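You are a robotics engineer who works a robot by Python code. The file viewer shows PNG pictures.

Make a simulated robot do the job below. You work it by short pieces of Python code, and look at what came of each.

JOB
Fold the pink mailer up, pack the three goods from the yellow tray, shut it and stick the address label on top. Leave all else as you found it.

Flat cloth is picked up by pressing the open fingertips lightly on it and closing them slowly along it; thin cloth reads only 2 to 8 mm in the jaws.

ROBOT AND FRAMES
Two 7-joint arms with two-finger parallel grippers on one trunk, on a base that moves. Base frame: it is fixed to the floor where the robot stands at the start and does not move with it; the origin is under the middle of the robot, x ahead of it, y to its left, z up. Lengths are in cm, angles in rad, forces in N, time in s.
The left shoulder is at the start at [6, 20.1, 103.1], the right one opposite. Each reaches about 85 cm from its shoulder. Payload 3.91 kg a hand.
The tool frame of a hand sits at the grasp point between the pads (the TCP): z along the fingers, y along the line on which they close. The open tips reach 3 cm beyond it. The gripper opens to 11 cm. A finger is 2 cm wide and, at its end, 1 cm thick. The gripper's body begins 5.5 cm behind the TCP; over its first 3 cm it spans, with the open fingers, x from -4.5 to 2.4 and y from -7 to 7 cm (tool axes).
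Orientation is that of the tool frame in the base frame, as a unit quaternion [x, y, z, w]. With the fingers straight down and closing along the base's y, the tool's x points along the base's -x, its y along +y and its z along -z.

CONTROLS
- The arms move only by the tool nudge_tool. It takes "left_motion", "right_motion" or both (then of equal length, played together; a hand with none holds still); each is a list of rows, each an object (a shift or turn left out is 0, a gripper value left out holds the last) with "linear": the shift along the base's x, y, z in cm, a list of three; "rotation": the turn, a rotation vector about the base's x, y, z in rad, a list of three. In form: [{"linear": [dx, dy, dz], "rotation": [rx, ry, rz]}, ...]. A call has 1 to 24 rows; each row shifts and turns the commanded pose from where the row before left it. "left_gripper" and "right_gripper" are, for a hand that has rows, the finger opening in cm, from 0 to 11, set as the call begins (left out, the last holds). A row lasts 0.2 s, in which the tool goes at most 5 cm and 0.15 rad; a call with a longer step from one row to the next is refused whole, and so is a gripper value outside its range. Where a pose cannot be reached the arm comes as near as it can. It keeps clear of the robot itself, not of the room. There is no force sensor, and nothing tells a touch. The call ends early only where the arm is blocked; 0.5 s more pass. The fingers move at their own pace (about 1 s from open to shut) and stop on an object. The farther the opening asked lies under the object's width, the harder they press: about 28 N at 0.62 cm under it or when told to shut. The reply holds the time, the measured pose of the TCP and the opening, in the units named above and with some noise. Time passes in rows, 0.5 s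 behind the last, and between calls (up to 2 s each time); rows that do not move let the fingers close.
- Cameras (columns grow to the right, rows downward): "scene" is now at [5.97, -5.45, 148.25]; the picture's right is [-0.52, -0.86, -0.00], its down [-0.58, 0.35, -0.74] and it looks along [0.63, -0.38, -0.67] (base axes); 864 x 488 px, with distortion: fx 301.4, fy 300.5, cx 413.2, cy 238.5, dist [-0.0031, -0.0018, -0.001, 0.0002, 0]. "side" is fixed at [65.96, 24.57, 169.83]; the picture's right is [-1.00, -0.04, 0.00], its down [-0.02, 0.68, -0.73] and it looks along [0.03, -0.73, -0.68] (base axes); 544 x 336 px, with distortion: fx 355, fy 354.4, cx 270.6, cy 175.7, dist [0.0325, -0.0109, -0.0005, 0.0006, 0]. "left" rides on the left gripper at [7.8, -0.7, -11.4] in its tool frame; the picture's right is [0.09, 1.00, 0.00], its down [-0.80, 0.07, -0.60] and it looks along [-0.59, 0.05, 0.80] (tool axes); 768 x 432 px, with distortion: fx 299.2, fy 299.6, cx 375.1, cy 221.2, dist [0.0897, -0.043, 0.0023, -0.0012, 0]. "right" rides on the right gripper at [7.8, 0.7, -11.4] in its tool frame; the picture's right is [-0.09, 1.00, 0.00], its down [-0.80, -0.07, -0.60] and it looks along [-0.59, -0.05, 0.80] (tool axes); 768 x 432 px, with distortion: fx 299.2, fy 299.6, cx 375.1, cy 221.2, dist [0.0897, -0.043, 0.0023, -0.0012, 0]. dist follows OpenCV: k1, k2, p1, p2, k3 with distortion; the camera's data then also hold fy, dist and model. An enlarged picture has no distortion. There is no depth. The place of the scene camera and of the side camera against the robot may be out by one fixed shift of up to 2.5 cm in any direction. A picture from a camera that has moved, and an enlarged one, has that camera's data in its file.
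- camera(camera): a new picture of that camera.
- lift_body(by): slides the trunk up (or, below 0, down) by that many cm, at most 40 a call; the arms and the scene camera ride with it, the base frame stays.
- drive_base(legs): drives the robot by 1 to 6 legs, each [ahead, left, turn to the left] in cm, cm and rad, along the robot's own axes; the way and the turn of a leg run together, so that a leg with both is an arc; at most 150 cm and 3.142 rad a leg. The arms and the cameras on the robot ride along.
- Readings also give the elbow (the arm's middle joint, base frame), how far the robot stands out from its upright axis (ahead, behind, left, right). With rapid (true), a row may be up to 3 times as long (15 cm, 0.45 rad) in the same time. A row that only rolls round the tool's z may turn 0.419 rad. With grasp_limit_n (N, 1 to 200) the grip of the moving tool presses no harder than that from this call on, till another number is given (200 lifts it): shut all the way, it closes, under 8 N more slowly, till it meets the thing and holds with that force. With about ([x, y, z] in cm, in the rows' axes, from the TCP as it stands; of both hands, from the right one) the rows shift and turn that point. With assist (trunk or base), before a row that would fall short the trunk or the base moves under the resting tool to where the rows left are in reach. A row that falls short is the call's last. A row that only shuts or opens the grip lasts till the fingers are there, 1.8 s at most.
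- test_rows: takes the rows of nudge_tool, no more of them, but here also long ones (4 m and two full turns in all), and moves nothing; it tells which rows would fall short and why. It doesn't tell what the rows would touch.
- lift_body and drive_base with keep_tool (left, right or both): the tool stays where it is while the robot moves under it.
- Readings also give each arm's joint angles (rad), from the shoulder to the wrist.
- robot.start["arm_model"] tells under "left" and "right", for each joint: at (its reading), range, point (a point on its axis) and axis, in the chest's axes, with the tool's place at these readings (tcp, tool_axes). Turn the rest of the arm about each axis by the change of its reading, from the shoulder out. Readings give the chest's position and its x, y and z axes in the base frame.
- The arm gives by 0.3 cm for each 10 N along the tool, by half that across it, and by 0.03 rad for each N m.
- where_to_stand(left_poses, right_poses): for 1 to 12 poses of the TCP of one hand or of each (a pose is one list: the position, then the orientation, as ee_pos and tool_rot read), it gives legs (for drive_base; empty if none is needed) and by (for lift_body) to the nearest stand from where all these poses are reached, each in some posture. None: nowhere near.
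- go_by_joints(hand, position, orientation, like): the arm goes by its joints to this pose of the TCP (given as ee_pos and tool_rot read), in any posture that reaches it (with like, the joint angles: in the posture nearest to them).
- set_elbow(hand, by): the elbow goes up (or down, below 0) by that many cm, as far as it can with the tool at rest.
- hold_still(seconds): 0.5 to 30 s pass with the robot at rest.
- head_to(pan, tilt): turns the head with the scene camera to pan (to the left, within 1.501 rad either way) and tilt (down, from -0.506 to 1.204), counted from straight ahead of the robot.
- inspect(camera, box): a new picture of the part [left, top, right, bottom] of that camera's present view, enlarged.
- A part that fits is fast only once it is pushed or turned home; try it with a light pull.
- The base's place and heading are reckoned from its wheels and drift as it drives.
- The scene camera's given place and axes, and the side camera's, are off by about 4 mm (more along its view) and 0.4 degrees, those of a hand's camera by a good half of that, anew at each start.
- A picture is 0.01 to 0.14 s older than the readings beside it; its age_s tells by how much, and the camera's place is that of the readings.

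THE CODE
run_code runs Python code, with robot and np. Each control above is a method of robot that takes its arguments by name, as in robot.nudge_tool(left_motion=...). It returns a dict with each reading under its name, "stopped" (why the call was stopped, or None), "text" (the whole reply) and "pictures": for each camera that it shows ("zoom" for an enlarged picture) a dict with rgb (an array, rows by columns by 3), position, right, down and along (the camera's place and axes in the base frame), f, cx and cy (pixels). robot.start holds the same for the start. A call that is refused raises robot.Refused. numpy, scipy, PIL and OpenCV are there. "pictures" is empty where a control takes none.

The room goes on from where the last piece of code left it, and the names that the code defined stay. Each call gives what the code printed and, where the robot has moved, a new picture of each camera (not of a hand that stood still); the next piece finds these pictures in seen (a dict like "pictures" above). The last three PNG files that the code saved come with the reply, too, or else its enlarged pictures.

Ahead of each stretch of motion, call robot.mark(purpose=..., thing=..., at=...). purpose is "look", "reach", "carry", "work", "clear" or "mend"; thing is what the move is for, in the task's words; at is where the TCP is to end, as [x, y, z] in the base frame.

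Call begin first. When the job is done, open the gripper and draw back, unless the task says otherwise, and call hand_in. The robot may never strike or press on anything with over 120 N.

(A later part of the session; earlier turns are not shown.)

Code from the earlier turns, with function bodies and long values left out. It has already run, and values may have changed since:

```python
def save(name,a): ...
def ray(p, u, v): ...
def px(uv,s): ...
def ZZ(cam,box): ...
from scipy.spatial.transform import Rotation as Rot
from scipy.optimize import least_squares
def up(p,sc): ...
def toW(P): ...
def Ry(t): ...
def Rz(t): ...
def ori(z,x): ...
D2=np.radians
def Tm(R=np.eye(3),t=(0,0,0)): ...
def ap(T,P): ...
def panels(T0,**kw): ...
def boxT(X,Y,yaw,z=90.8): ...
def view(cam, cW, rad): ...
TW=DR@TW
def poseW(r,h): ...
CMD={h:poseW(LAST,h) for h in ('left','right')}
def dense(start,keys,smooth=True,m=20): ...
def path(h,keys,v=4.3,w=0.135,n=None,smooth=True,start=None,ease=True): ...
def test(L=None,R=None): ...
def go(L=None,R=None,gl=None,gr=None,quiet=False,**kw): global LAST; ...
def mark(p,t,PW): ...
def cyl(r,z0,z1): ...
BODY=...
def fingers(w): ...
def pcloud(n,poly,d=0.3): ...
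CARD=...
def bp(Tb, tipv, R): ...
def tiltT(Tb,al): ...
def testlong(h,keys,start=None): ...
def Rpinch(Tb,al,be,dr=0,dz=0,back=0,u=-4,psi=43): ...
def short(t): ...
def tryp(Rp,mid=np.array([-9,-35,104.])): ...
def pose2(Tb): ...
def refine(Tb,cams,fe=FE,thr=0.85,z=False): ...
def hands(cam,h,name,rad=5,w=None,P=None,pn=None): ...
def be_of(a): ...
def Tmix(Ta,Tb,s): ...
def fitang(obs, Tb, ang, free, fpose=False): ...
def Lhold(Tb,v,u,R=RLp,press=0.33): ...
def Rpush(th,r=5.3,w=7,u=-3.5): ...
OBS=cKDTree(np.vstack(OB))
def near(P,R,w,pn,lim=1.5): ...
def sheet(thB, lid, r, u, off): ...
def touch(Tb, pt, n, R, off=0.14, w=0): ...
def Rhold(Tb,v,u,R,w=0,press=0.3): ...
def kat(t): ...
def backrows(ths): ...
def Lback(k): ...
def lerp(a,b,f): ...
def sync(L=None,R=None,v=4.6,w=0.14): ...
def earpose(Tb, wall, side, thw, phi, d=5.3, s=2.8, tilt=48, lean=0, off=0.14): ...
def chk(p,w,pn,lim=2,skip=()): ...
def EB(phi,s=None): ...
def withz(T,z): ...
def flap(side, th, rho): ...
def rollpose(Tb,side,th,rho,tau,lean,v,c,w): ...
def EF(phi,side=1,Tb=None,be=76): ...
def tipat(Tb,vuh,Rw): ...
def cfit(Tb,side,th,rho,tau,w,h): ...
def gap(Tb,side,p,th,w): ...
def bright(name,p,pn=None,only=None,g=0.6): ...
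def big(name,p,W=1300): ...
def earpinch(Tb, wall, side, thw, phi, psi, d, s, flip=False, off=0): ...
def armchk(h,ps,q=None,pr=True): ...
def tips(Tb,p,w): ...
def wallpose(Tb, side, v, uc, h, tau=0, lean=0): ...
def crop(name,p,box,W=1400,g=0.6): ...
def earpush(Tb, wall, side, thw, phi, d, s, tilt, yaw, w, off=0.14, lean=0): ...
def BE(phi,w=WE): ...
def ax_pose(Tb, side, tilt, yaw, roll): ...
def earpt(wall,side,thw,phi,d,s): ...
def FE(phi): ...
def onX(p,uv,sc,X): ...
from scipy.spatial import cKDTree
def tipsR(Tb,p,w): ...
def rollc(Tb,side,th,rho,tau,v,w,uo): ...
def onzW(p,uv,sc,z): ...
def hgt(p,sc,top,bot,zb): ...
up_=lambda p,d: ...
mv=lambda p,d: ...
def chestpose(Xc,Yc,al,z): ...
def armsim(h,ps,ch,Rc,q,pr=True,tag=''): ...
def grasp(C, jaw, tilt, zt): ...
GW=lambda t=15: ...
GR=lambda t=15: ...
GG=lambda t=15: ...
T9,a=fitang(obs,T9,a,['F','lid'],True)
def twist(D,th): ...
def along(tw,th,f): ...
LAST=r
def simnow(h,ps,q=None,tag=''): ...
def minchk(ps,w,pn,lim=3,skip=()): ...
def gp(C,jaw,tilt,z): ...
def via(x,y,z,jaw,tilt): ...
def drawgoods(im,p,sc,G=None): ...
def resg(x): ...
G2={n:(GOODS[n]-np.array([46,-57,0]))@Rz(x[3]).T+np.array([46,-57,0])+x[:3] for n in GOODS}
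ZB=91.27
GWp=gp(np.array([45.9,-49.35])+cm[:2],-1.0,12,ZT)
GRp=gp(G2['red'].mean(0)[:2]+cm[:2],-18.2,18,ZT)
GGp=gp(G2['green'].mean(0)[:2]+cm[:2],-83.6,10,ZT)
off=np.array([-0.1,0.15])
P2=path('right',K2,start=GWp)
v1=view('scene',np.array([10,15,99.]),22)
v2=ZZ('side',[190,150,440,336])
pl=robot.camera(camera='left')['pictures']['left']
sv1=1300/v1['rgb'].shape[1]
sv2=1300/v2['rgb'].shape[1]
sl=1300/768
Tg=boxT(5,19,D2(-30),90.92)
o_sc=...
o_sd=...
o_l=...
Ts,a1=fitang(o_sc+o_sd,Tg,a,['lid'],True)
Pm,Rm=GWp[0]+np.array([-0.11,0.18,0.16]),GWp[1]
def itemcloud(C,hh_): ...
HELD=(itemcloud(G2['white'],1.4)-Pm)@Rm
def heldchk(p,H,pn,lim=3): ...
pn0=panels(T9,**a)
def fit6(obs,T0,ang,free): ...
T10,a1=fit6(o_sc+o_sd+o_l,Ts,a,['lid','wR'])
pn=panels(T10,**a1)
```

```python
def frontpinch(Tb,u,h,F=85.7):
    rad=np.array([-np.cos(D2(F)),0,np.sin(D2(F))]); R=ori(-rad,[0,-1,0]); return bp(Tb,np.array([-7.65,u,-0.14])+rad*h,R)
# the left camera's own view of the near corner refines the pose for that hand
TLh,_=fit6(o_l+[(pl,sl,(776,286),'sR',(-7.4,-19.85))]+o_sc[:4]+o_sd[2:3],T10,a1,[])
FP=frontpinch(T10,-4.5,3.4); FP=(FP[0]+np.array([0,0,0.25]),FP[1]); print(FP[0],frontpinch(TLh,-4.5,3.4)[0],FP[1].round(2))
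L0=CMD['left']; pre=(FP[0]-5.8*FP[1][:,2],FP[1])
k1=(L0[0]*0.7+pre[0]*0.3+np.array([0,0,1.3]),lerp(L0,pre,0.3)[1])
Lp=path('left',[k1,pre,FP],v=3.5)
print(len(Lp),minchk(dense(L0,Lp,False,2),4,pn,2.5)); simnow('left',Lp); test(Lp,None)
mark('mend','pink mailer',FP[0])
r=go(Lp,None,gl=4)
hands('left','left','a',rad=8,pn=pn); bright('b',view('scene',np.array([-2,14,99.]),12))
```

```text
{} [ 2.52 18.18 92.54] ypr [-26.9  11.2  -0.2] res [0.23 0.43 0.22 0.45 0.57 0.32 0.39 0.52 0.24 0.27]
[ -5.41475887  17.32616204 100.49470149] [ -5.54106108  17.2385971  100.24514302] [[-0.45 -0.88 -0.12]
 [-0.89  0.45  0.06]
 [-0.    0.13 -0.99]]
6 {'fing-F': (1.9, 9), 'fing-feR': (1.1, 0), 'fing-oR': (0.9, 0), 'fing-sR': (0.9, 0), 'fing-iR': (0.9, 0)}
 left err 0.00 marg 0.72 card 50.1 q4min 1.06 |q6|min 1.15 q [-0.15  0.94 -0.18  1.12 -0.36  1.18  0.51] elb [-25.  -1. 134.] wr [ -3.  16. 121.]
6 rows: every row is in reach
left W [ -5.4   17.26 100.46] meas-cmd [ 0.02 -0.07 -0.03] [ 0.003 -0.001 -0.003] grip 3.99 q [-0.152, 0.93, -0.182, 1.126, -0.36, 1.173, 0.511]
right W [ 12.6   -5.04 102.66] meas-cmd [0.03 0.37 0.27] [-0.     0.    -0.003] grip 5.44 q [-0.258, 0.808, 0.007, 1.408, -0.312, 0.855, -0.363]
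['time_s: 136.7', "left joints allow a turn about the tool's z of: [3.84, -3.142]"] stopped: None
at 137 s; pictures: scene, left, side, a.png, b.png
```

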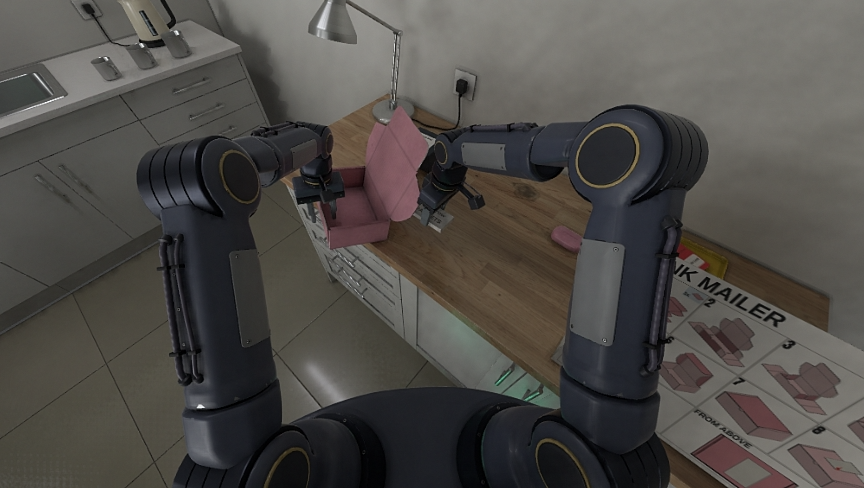

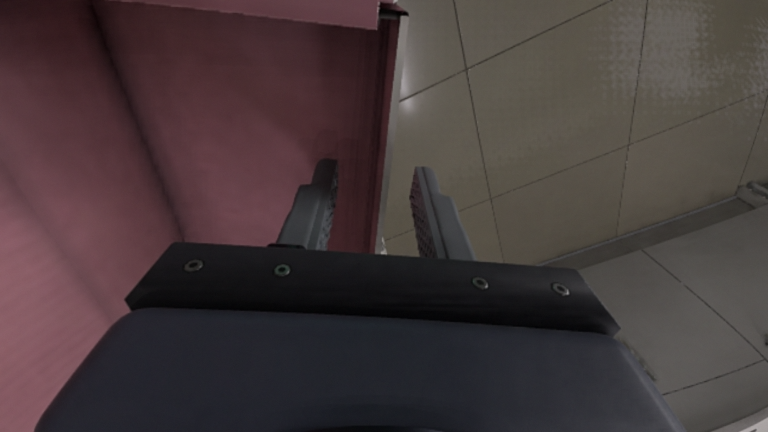

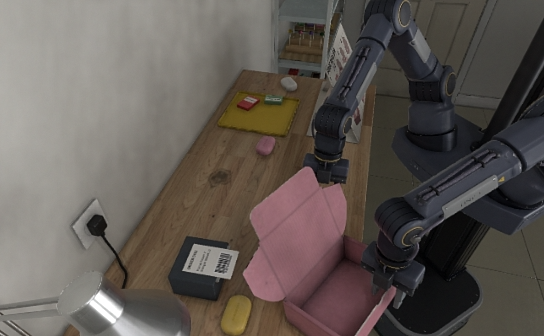

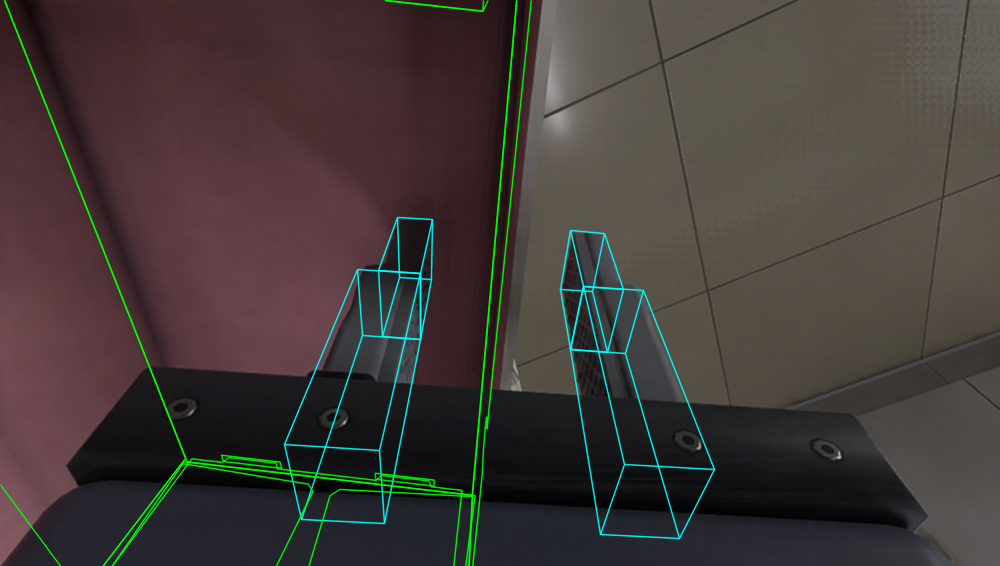

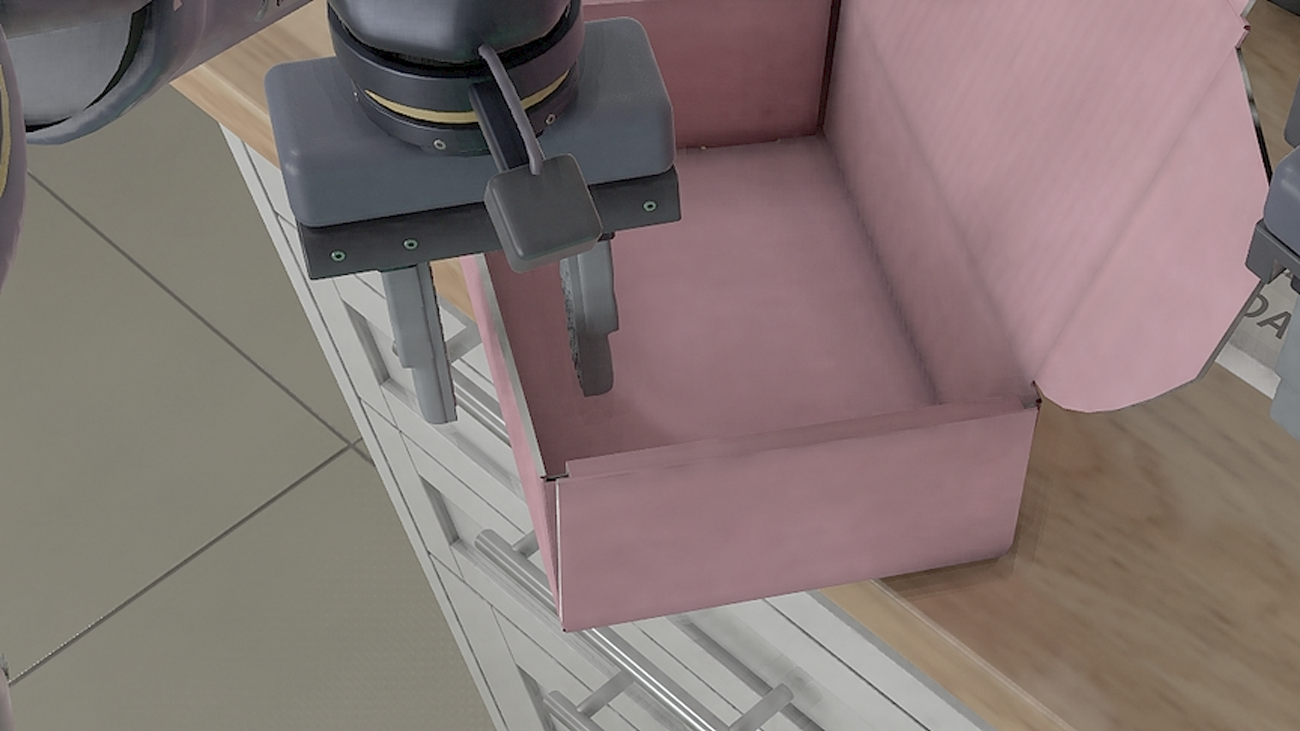

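```python
yaw0=Rot.from_matrix(T10[:3,:3]).as_euler('ZYX')[0]; pit0=Rot.from_matrix(T10[:3,:3]).as_euler('ZYX')[1]
BE0=ap(T10,[7.8,0,0]); BE0[2]=90.92
TF=boxT(14.6,-2.0,D2(2),90.92); BE1=ap(TF,[7.8,0,0])
def boxat(fp,fm):
    R=Rz(yaw0+(D2(2)-yaw0)*fm)@Ry(pit0*(1-fp)); B=BE0+(BE1-BE0)*fm
    return Tm(R,B-R@np.array([7.8,0,0]))
print((boxat(0,0)-T10).round(2)[:3])
REL=np.linalg.inv(T10)@Tm(CMD['left'][1],CMD['left'][0]-np.array([0,0,0.25]))
def Lat(T,dz=0.25): M=T@REL; return (M[:3,3]+np.array([0,0,dz]),M[:3,:3])
R0=CMD['right']
Rk=[mv(R0,[0.9,-0.7,1.3]),mv(R0,[2.0,-4.5,2.0]),mv(R0,[1.0,-14,1.8]),mv(R0,[-1.5,-24.5,1.0])]
Rp=[Rk[0]]+path('right',Rk[1:],start=Rk[0]); 
fps=[0,0,0.1,0.45,0.8,1]+[1]*8; fms=[0,0,0,0,0.02,0.08,0.19,0.32,0.46,0.6,0.74,0.87,0.96,1]
Bs=[boxat(p_,m_) for p_,m_ in zip(fps,fms)]; Lp=[Lat(T,0.25-0.1*p_) for T,p_ in zip(Bs,fps)]; Lp[0]=Lp[1]=CMD['left']
Rp=Rp+[Rp[-1]]*(len(Lp)-len(Rp))
for i,(T,p,pL) in enumerate(zip(Bs,Rp,Lp)):
    pn_=panels(T,**a1); Q=np.vstack([ap(pn_[n][0],pn_[n][1]) for n in ('wL','oL','B','tuck','lid')])
    print(i,p[0].round(1),heldchk(p,HELD,pn_),chk(p,5.4,pn_,3),'obst %.1f'%OBS.query(Q)[0].min(),'L-R %.0f'%np.linalg.norm(p[0]-pL[0]))
simnow('left',Lp); simnow('right',Rp); test(Lp,Rp)
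```

```text
[[-0.   -0.    0.    0.  ]
 [ 0.    0.    0.    0.  ]
 [ 0.   -0.    0.    0.04]]
0 [ 13.5  -6.1 103.7] ['item-lid 2.3', 'item-wR 2.5'] ['body-wR 1.5', 'fing-wR 2.0'] obst 7.7 L-R 30
1 [ 14.4  -8.5 104.3] [] [] obst 7.7 L-R 33
2 [ 14.5 -12.5 104.4] [] [] obst 7.8 L-R 36
3 [ 14.  -16.4 104.3] [] [] obst 8.3 L-R 40
4 [ 13.4 -20.4 104.2] [] [] obst 8.3 L-R 43
5 [ 12.6 -24.3 103.9] [] [] obst 7.8 L-R 45
6 [ 11.6 -28.2 103.6] [] [] obst 7.0 L-R 45
7 [ 11.1 -29.9 103.4] [] [] obst 6.1 L-R 43
8 [ 11.1 -29.9 103.4] [] [] obst 5.7 L-R 39
9 [ 11.1 -29.9 103.4] [] [] obst 6.4 L-R 35
10 [ 11.1 -29.9 103.4] [] [] obst 7.7 L-R 31
11 [ 11.1 -29.9 103.4] [] [] obst 7.6 L-R 28
12 [ 11.1 -29.9 103.4] [] [] obst 7.2 L-R 25
13 [ 11.1 -29.9 103.4] [] [] obst 7.2 L-R 24
 left err 0.00 marg 0.83 card 29.3 q4min 1.12 |q6|min 0.83 q [-0.61  1.01 -0.22  1.39 -0.14  0.84  1.39] elb [-19. -12. 137.] wr [  5.  -7. 118.]
 right err 0.00 marg 0.51 card 4.9 q4min 1.42 |q6|min 0.63 q [ 0.06  0.22 -0.03  2.15 -0.3   0.63 -0.69] elb [ -0. -54. 145.] wr [ 11. -34. 123.]
14 rows: every row is in reach
at 137 s; pictures: scene, side
```

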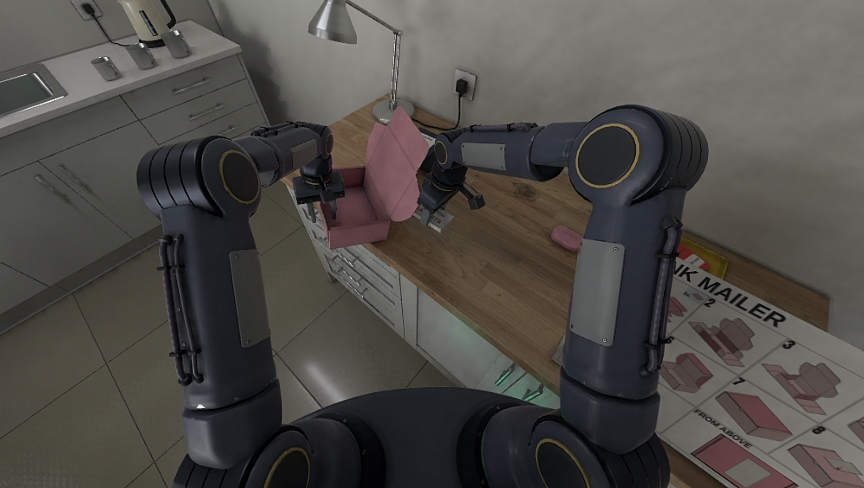

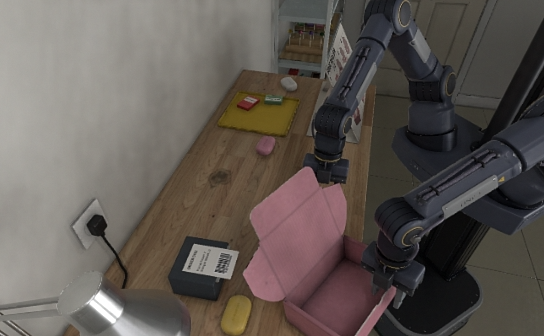

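```python
mark('mend','pink mailer',Lp[-1][0])
r=go([CMD['left']],None,gl=0,grasp_limit_n=200)
if 0.15<r['left_grip_width']<0.45:
    r=go(Lp,Rp)
    pn=panels(TF,**a)
    v1=view('scene',ap(TF,[2,0,6]),20); v2=view('side',ap(TF,[3,3,8]),19)
    bright('a',v1,pn,only=['F','B','base','oL','oR','lid','wR','wL','tuck']); bright('b',v2,pn,only=['F','B','base','oL','oR','lid','wR','wL','tuck'])
```

```text
left W [ -5.18  17.27 100.63] meas-cmd [ 0.23 -0.06  0.14] [ 0.008 -0.001  0.001] grip 0.27 q [-0.152, 0.93, -0.182, 1.122, -0.36, 1.175, 0.513]
right W [ 12.56  -5.   102.76] meas-cmd [-0.01  0.41  0.37] [ 0.001  0.005 -0.002] grip 5.44 q [-0.255, 0.806, 0.01, 1.408, -0.311, 0.855, -0.367]
['time_s: 137.7', "left joints allow a turn about the tool's z of: [3.84, -3.142]"] stopped: None
left W [ 6.88 -7.05 97.46] meas-cmd [ 0.25 -0.27  0.15] [0.009 0.005 0.001] grip 0.27 q [-0.632, 1.014, -0.243, 1.388, -0.124, 0.852, 1.388]
right W [ 10.91 -29.59 103.57] meas-cmd [-0.16  0.32  0.18] [-0.     0.    -0.003] grip 5.44 q [0.047, 0.22, -0.028, 2.14, -0.304, 0.642, -0.665]
['time_s: 141.1', "left joints allow a turn about the tool's z of: [4.887, -2.269]", "right joints allow a turn about the tool's z of: [4.887, -3.142]"] stopped: None
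at 141 s; pictures: scene, right, left, side, a.png, b.png
```

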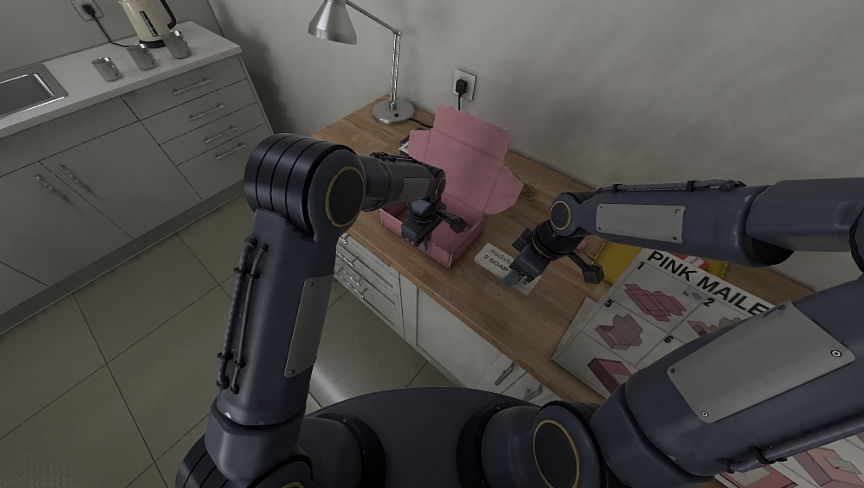

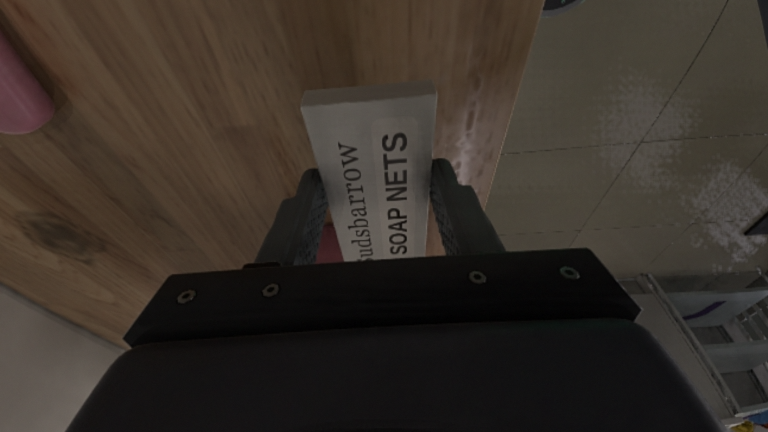

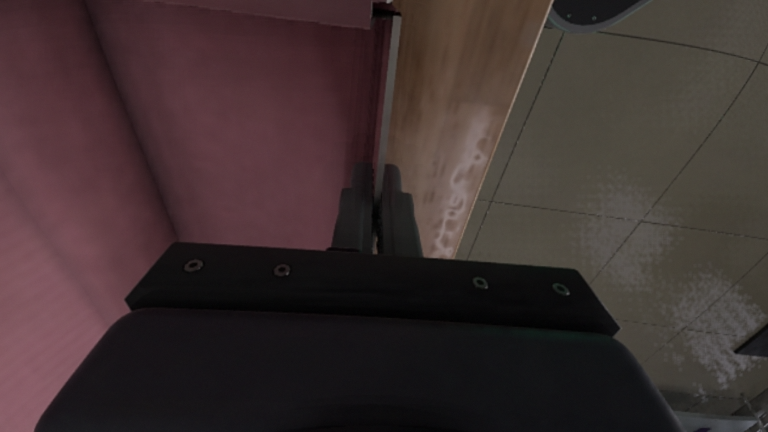

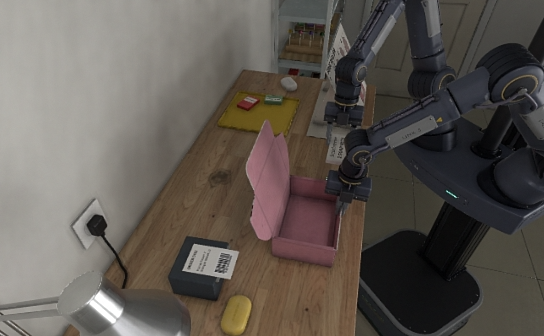

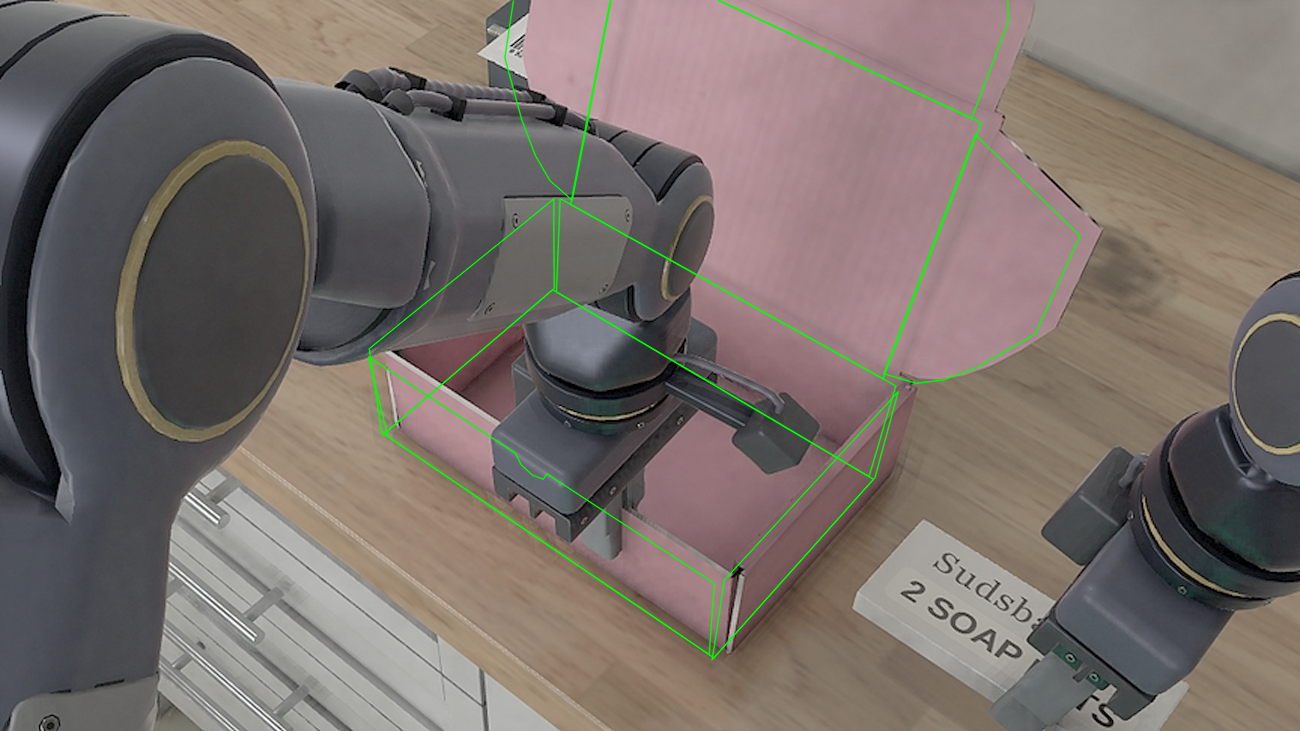

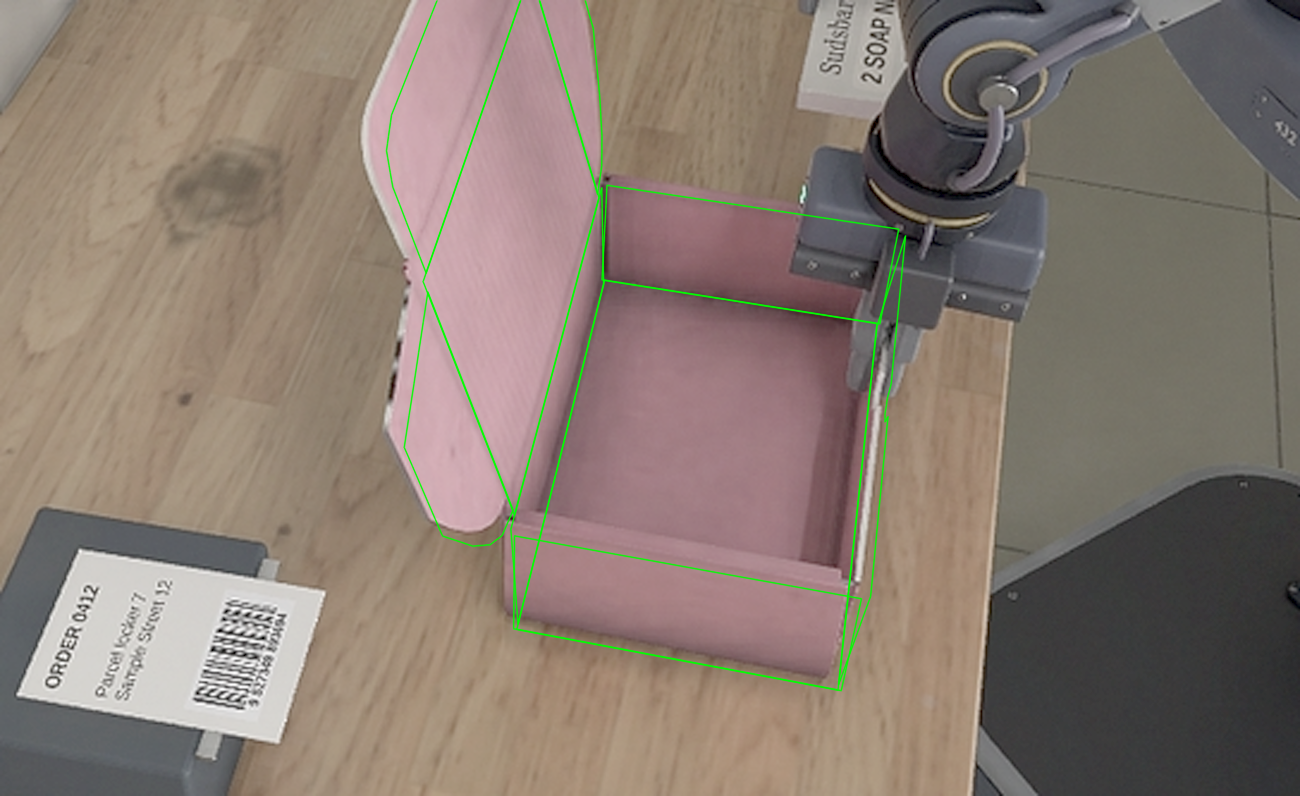

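```python
sv1=1300/v1['rgb'].shape[1]; sv2=1300/v2['rgb'].shape[1]
o_sc=[(v1,sv1,(913,384),'oR',(7.8,-19.2)),(v1,sv1,(741,571),'oR',(-7.8,-19.2)),(v1,sv1,(729,652),'oR',(-7.8,-11.85)),(v1,sv1,(397,425),'oL',(-7.8,11.85)),(v1,sv1,(1101,229),'wR',(27.15,-17.1)),(v1,sv1,(1003,116),'lid',(30.05,-10.75))]
o_sd=[(v2,sv2,(604,176),'oR',(7.8,-19.2)),(v2,sv2,(508,519),'oL',(7.8,19.2)),(v2,sv2,(858,581),'F',(-14.9,11.55)),(v2,sv2,(386,431),'wL',(27.15,17.1)),(v2,sv2,(404,263),'lid',(30.05,10.75)),(v2,sv2,(829,675),'oL',(-7.8,11.85))]
T11,a=fitang(o_sc+o_sd,TF,a,['lid'],True); fit6(o_sc+o_sd,T11,a,['lid'])
pn=panels(T11,**a); yb=np.degrees(pose2(T11)[1])
cmB=np.array([-0.03,-0.33])   # measured minus commanded of this arm over the box
PWp=gp(ap(T11,[-2.3,-2.0,0])[:2]+off+cmB,90+yb,12,ZB-0.05)
L0=CMD['left']; Lpark=grasp((-5,8),50,0,102)
Lp=[L0]+path('left',[(L0[0]-5.5*L0[1][:,2],L0[1]),(L0[0]+np.array([-4,4,7]),lerp(L0,Lpark,0.3)[1]),Lpark])
Rp=path('right',[via(12,-14,101.2,91,12),(PWp[0]+np.array([0,-1.5,8.2]),PWp[1]),up_(PWp,5),up_(PWp,1),PWp],v=4.0)
Rp=[CMD['right']]*3+Rp; Lp=Lp+[Lp[-1]]*(len(Rp)-len(Lp))
def handgap(pL,pR,HR=None):
    A=np.vstack([BODY,fingers(3)])@pL[1].T+pL[0]; B=np.vstack([BODY,fingers(5)]+([HR] if HR is not None else []))@pR[1].T+pR[0]
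    return cKDTree(A).query(B)[0].min()
for i,(pL,p) in enumerate(zip(Lp,Rp)): print(i,p[0].round(1),heldchk(p,HELD,pn,2.5),chk(p,5.4,pn,2),chk(pL,3,pn,1.3),'gap %.1f'%handgap(pL,p,HELD))
simnow('left',Lp); simnow('right',Rp); test(Lp,Rp)
```

```text
{'lid': -13.2} (array([15.31, -2.54, 90.92]), 0.0338) res [0.28 0.28 0.24 0.44 0.13 0.12 0.42 0.33 0.14 0.08 0.24 0.14]
{'lid': -13.1} [15.19 -2.47 91.26] ypr [1.8 0.2 0.1] res [0.11 0.14 0.2  0.26 0.07 0.1  0.36 0.22 0.08 0.13 0.02 0.04]
0 [ 11.1 -29.9 103.4] [] [] ['fing-F 0.8'] gap 7.5
1 [ 11.1 -29.9 103.4] [] [] ['fing-F 0.9'] gap 9.8
2 [ 11.1 -29.9 103.4] [] [] [] gap 10.8
3 [ 11.1 -27.4 103.8] [] [] [] gap 11.7
4 [ 11.3 -23.4 104.1] ['item-oR 2.4', 'item-sR 2.4', 'item-iR 2.4'] [] [] gap 12.0
5 [ 11.6 -19.5 104.3] [] [] [] gap 11.8
6 [ 11.9 -15.5 104.3] [] [] [] gap 12.4
7 [ 12.4 -11.6 104.1] ['item-oR 2.3', 'item-sR 2.3', 'item-iR 2.3'] [] [] gap 13.7
8 [ 12.9  -7.9 103. ] ['item-sR 2.2', 'item-iR 2.2'] [] [] gap 13.1
9 [ 13.   -5.5 100.1] [] ['fing-F 1.9'] [] gap 12.1
10 [13.  -5.4 96.1] ['item-base 1.7'] ['fing-F 1.3'] [] gap 12.7
11 [13.  -5.4 94.3] ['item-base 0.1'] ['body-F 1.1', 'fing-base 0.3', 'fing-F 1.2', 'fing-TABLE 0.6'] [] gap 13.3
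 left err 0.00 marg 0.93 card 29.3 q4min 1.38 |q6|min 0.84 q [-0.25  0.72 -0.12  1.42 -0.31  1.08  0.4 ] elb [-30.  -4. 140.] wr [ -5.   8. 126.]
 right err 0.00 marg 0.51 card 4.9 q4min 1.43 |q6|min 0.63 q [-0.19  0.95  0.    1.44 -0.36  0.67 -0.38] elb [  7. -33. 134.] wr [ 13. -10. 114.]
12 rows: every row is in reach
at 141 s; pictures: scene, side
```

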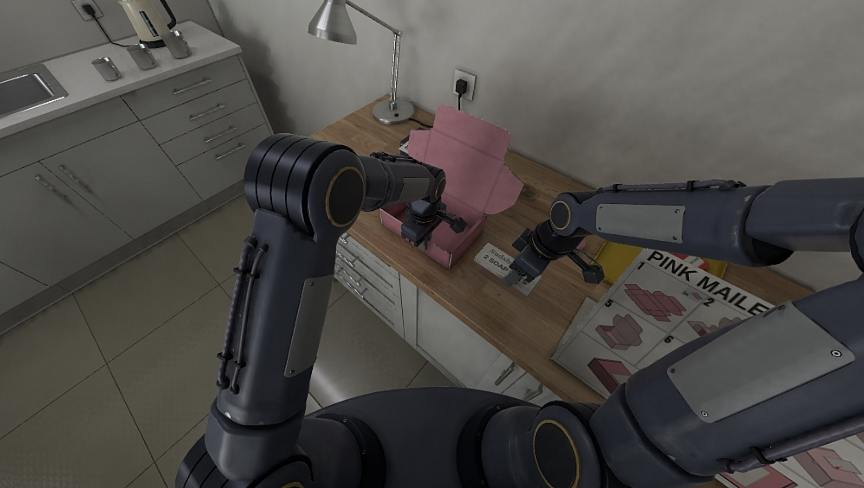

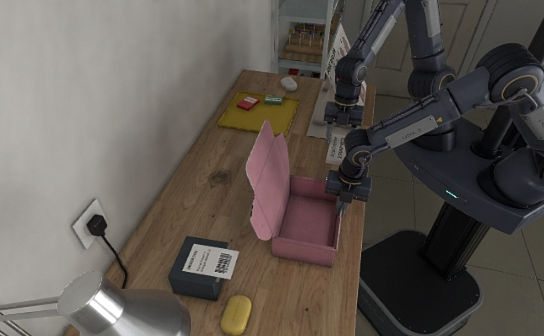

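```python
mark('carry','soap nets box',PWp[0])
r=go(Lp,Rp,gl=3)
pr=robot.camera(camera='right')['pictures']['right']; bright('a',pr,pn,only=['F','B','base','oL','oR'])
bright('b',view('scene',ap(T11,[0,0,4]),13),pn,only=['F','B','base','oL','oR']); bright('c',view('side',ap(T11,[0,0,4]),13),pn,only=['F','B','base','oL','oR'])
```

```text
left W [ -4.9    8.11 105.12] meas-cmd [0.1  0.11 0.12] [ 0.007 -0.003  0.003] grip 2.95 q [-0.267, 0.709, -0.131, 1.429, -0.3, 1.077, 0.405]
right W [12.85 -5.23 94.63] meas-cmd [-0.11  0.19  0.29] [-0.003 -0.002 -0.003] grip 5.44 q [-0.213, 0.946, -0.019, 1.442, -0.333, 0.679, -0.382]
['time_s: 144.4', "left joints allow a turn about the tool's z of: [3.84, -3.491]", "right joints allow a turn about the tool's z of: [4.189, -2.967]"] stopped: None
at 144 s; pictures: scene, right, left, side, a.png, b.png, c.png
```

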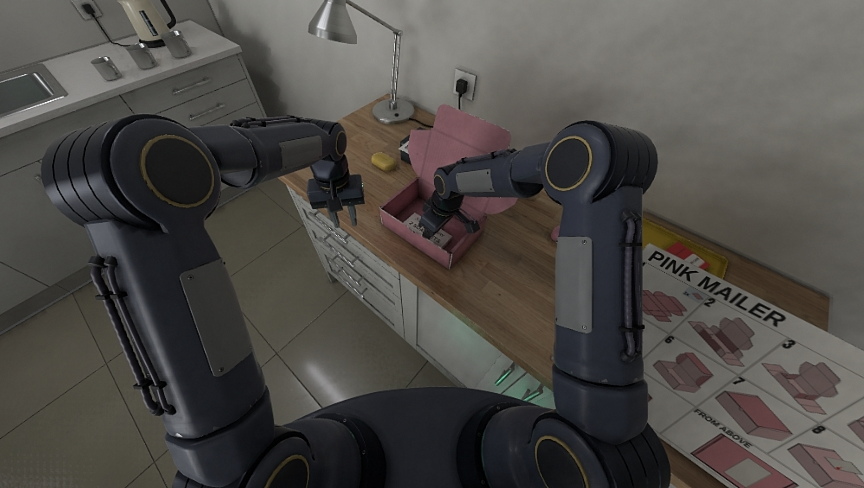

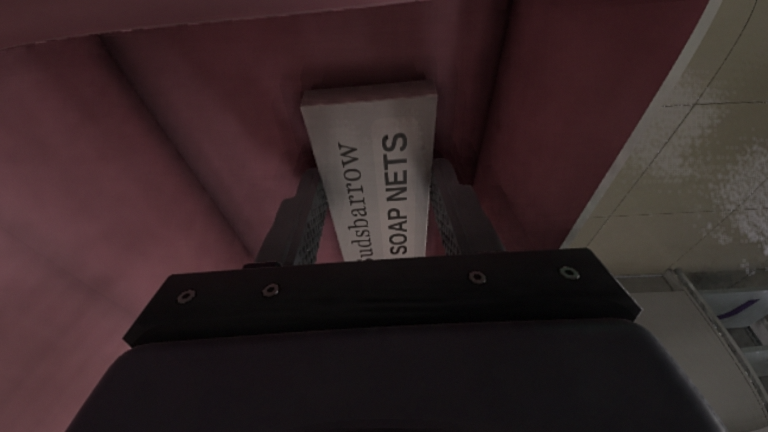

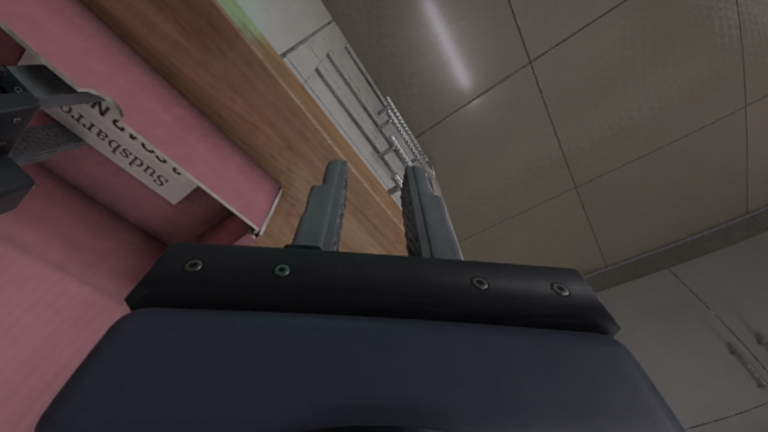

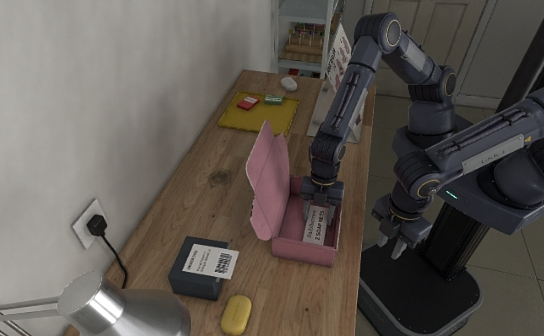

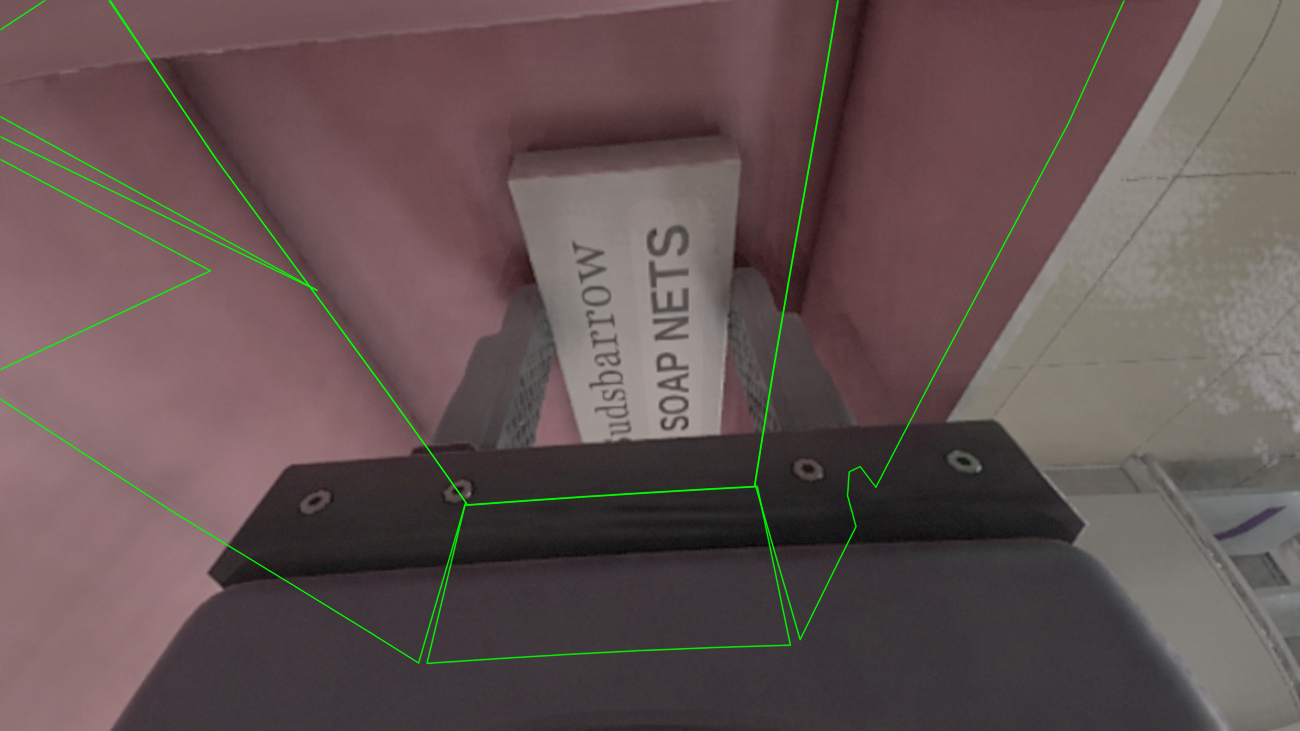

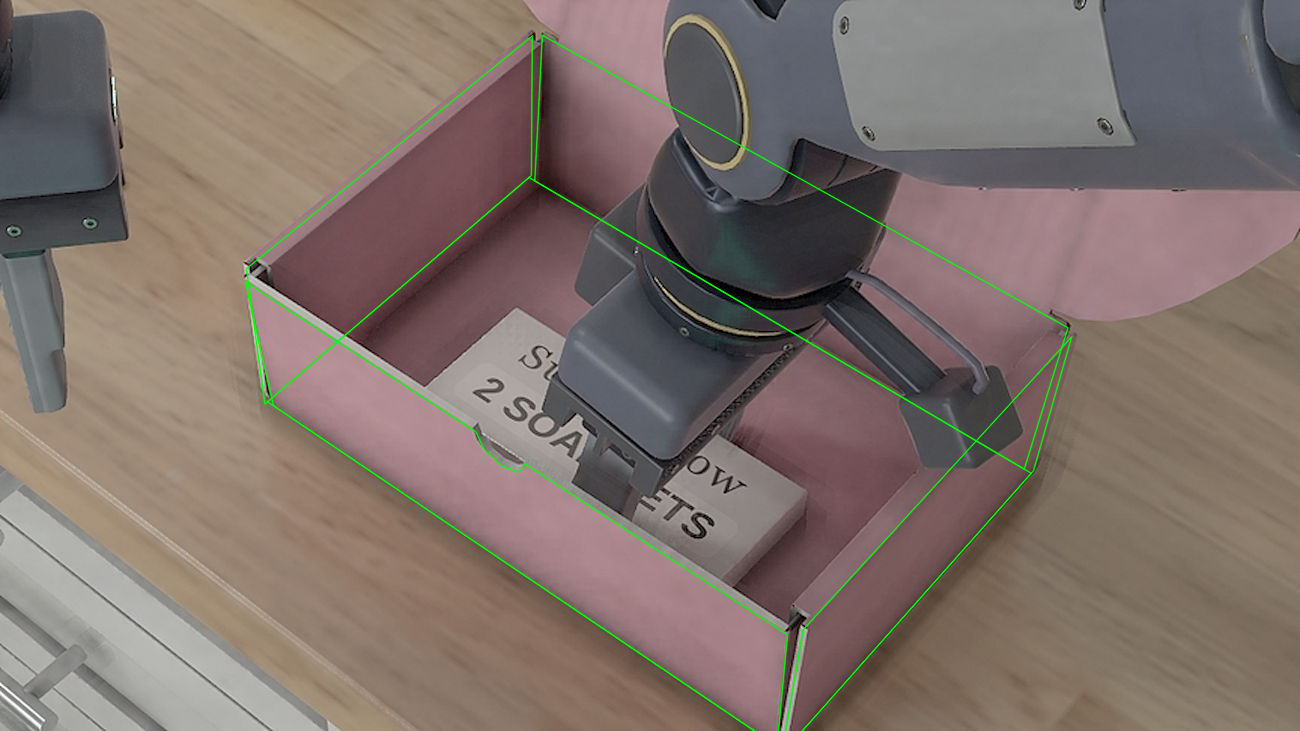

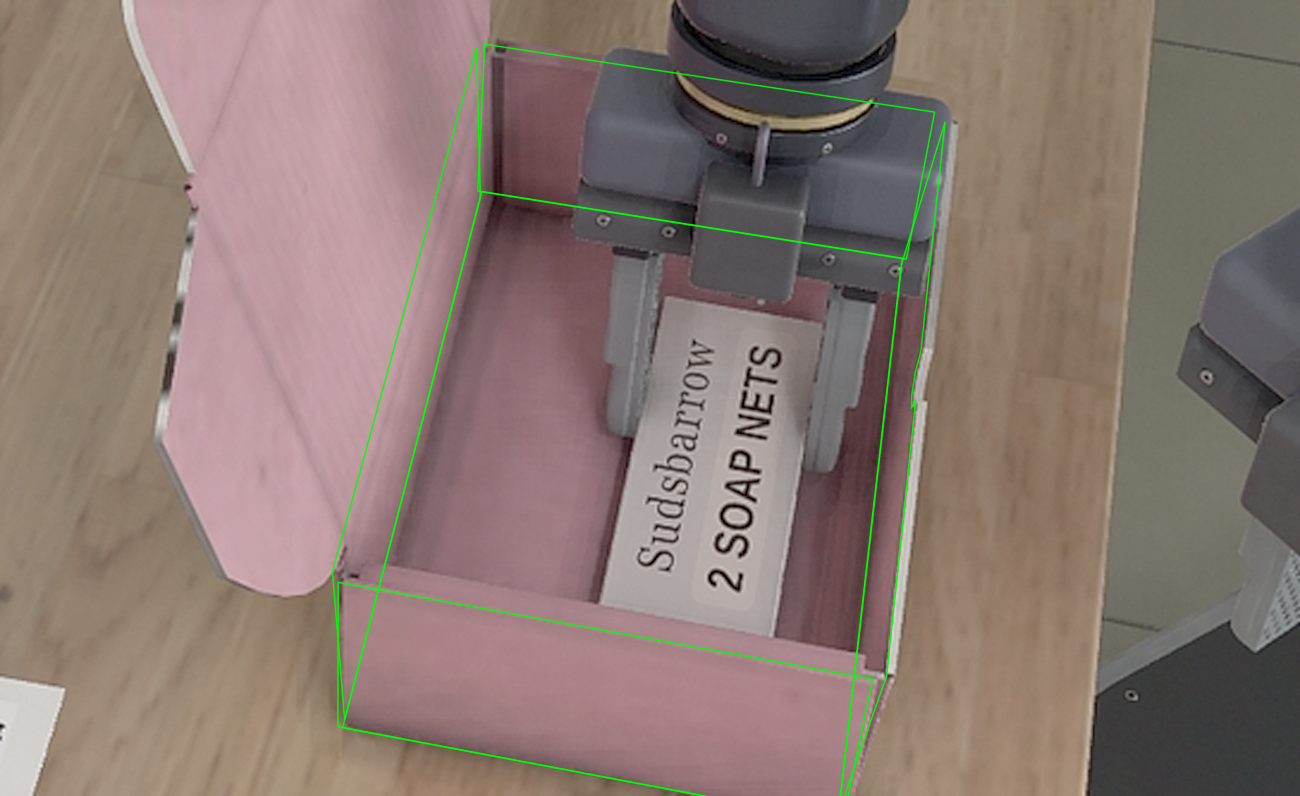

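```python
T12=T11.copy(); T12[:3,3]+=np.array([-0.42,0.1,0.25]); pnh=panels(T12,**a)
bright('a',pr,pnh,only=['F','base'])
Pm,Rm=poseW(LAST,'right'); WH=HELD@Rm.T+Pm; Wb_=ap(np.linalg.inv(T12),WH); print('white in box',Wb_.min(0).round(2),Wb_.max(0).round(2))
cmB=np.array([0.08,-0.22])
PRp=gp(ap(T12,[4.05,3.8,0])[:2]+cmB,yb,18,ZB-0.05); PGp=gp(ap(T12,[4.05,-5.3,0])[:2]+cmB,yb,10,ZB-0.05)
HR=(itemcloud(G2['red'],1.32)-GRp[0]-np.array([-0.1,0.1,0.1]))@GRp[1]; HG=(itemcloud(G2['green'],1.6)-GGp[0]-np.array([-0.1,0.1,0.1]))@GGp[1]
pn=panels(withz(T12,90.92),**a)
def allchk(ps,w,H=None,lim=3):
    d=minchk(ps,w,pn,lim)
    if H is not None:
        for i,p in enumerate(ps):
            for x in heldchk(p,H,pn,lim):
                k,v_=x.rsplit(' ',1)
                if float(v_)<d.get(k,(9,0))[0]: d[k]=(float(v_),i)
    return {k:v_ for k,v_ in d.items() if 'TABLE' not in k and 'base' not in k},len(ps)
P3a=[CMD['right'],up_(PWp,2.5),mv(PWp,[0,-0.8,6.3]),mv(PWp,[0,-2.5,9.2])]
K3=[via(14,-16,102.5,74,12),via(21,-27,103,42,13),via(32.5,-35,102.5,10,15),via(45,-49,100,-12,18),up_(GRp,4),up_(GRp,1),GRp]
P3=path('right',K3,start=P3a[-1]); print(len(P3),allchk(dense(P3a[-1],P3,False,2),10.2)); q=simnow('right',P3a+P3,tag='to red')
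K4=[up_(GRp,4.5),via(45,-49,100.5,-12,18),via(32,-36,102.5,-3,18),via(20,-26,103,1,18),via(16.5,-12,102.5,2,18),mv(PRp,[-0.3,-1,8.5]),up_(PRp,4.5),up_(PRp,1),PRp]
P4=path('right',K4,start=GRp); print(len(P4),allchk(dense(GRp,P4,False,2),8.6,HR)); q=simnow('right',P4,q,tag='red in')
```

```text
white in box [-4.63 -6.87 -0.08] [0.91 6.7  1.37]
20 ({'fing-F': (2.3, 0)}, 41)
to red right err 0.00 marg 0.78 card 3.7 q4min 0.93 |q6|min 0.67 q [ 0.67  0.89 -0.44  0.93  0.08  0.78  0.19] elb [ 17. -52. 129.] wr [ 44. -57. 114.]
22 ({'fing-B': (2.6, 44), 'fing-beL': (2.1, 42), 'fing-sL': (1.7, 42), 'fing-iL': (1.7, 42), 'fing-oL': (2.4, 41), 'body-oL': (2.5, 44), 'body-sL': (1.9, 44), 'body-iL': (1.9, 44), 'body-feL': (2.8, 44), 'fing-feL': (2.8, 44), 'item-lid': (1.2, 40), 'item-B': (0.7, 44)}, 45)
red in right err 0.00 marg 0.74 card 5.0 q4min 0.93 |q6|min 0.65 q [-0.51  1.27 -0.47  0.97 -0.2   0.92  1.2 ] elb [ -2. -23. 129.] wr [ 12.   1. 114.]
at 144 s; pictures: a.png
```

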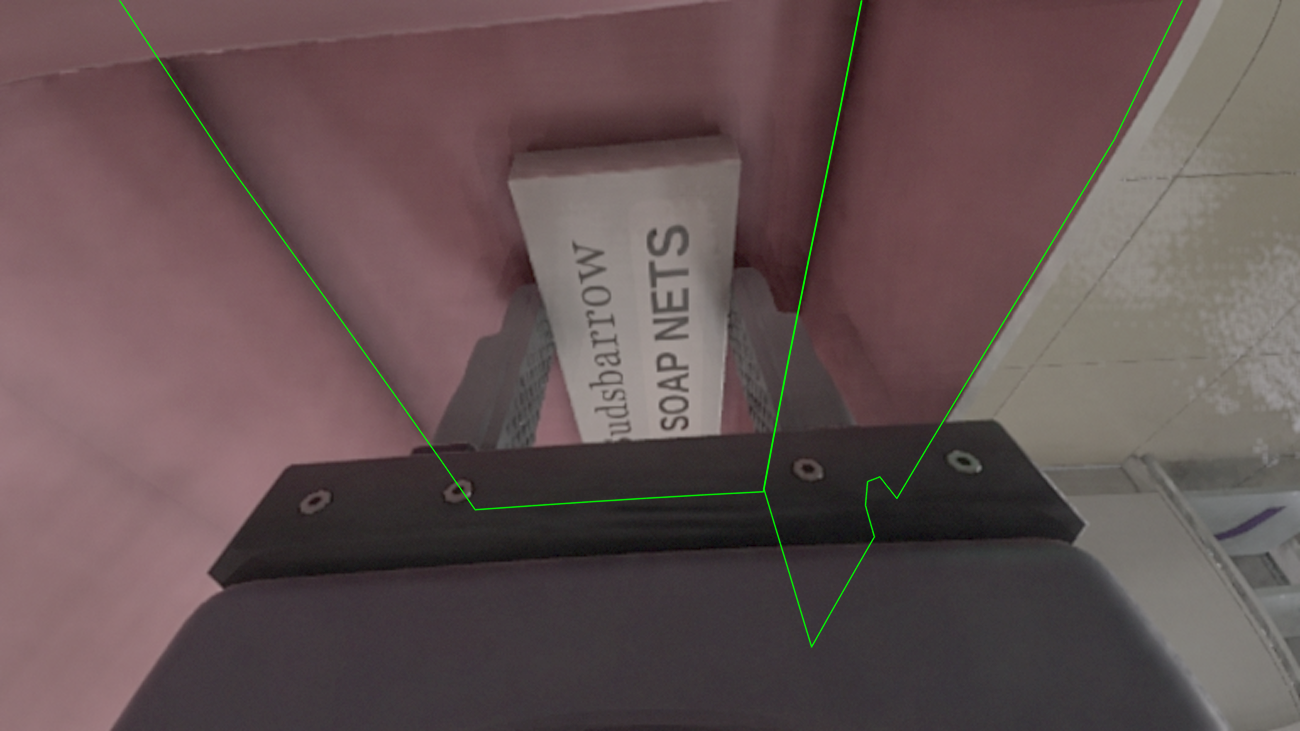

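```python
mark('clear','soap nets box',P3a[-1][0])
r=go(None,P3a,gr=6.6,quiet=True)
mark('reach','card game',GRp[0])
r=go(None,P3,gr=10.3)
print('elbow',toW(r['right_elbow']).round(1))
pr=robot.camera(camera='right')['pictures']['right']; sc=1300/768
im=np.clip(255*(up(pr,sc)/255.)**0.7,0,255).astype(np.uint8); drawgoods(im,pr,sc,G2); save('a.png',im)
bright('b',view('side',np.array([30,-54,106.]),22),g=0.8)
```

```text
left W [ -4.91   8.1  105.21] meas-cmd [0.09 0.1  0.21] [ 0.007 -0.003  0.004] grip 2.95 q [-0.265, 0.71, -0.129, 1.428, -0.3, 1.079, 0.403]
right W [ 49.89 -58.23  94.76] meas-cmd [-0.12  0.3   0.13] [ 0.    -0.001 -0.006] grip 10.35 q [0.66, 0.873, -0.435, 0.955, 0.059, 0.771, 0.206]
['time_s: 151.0', "right joints allow a turn about the tool's z of: [3.142, -3.665]"] stopped: None
elbow [ 16.3 -51.8 129.1]
at 151 s; pictures: scene, right, side, a.png, b.png
```

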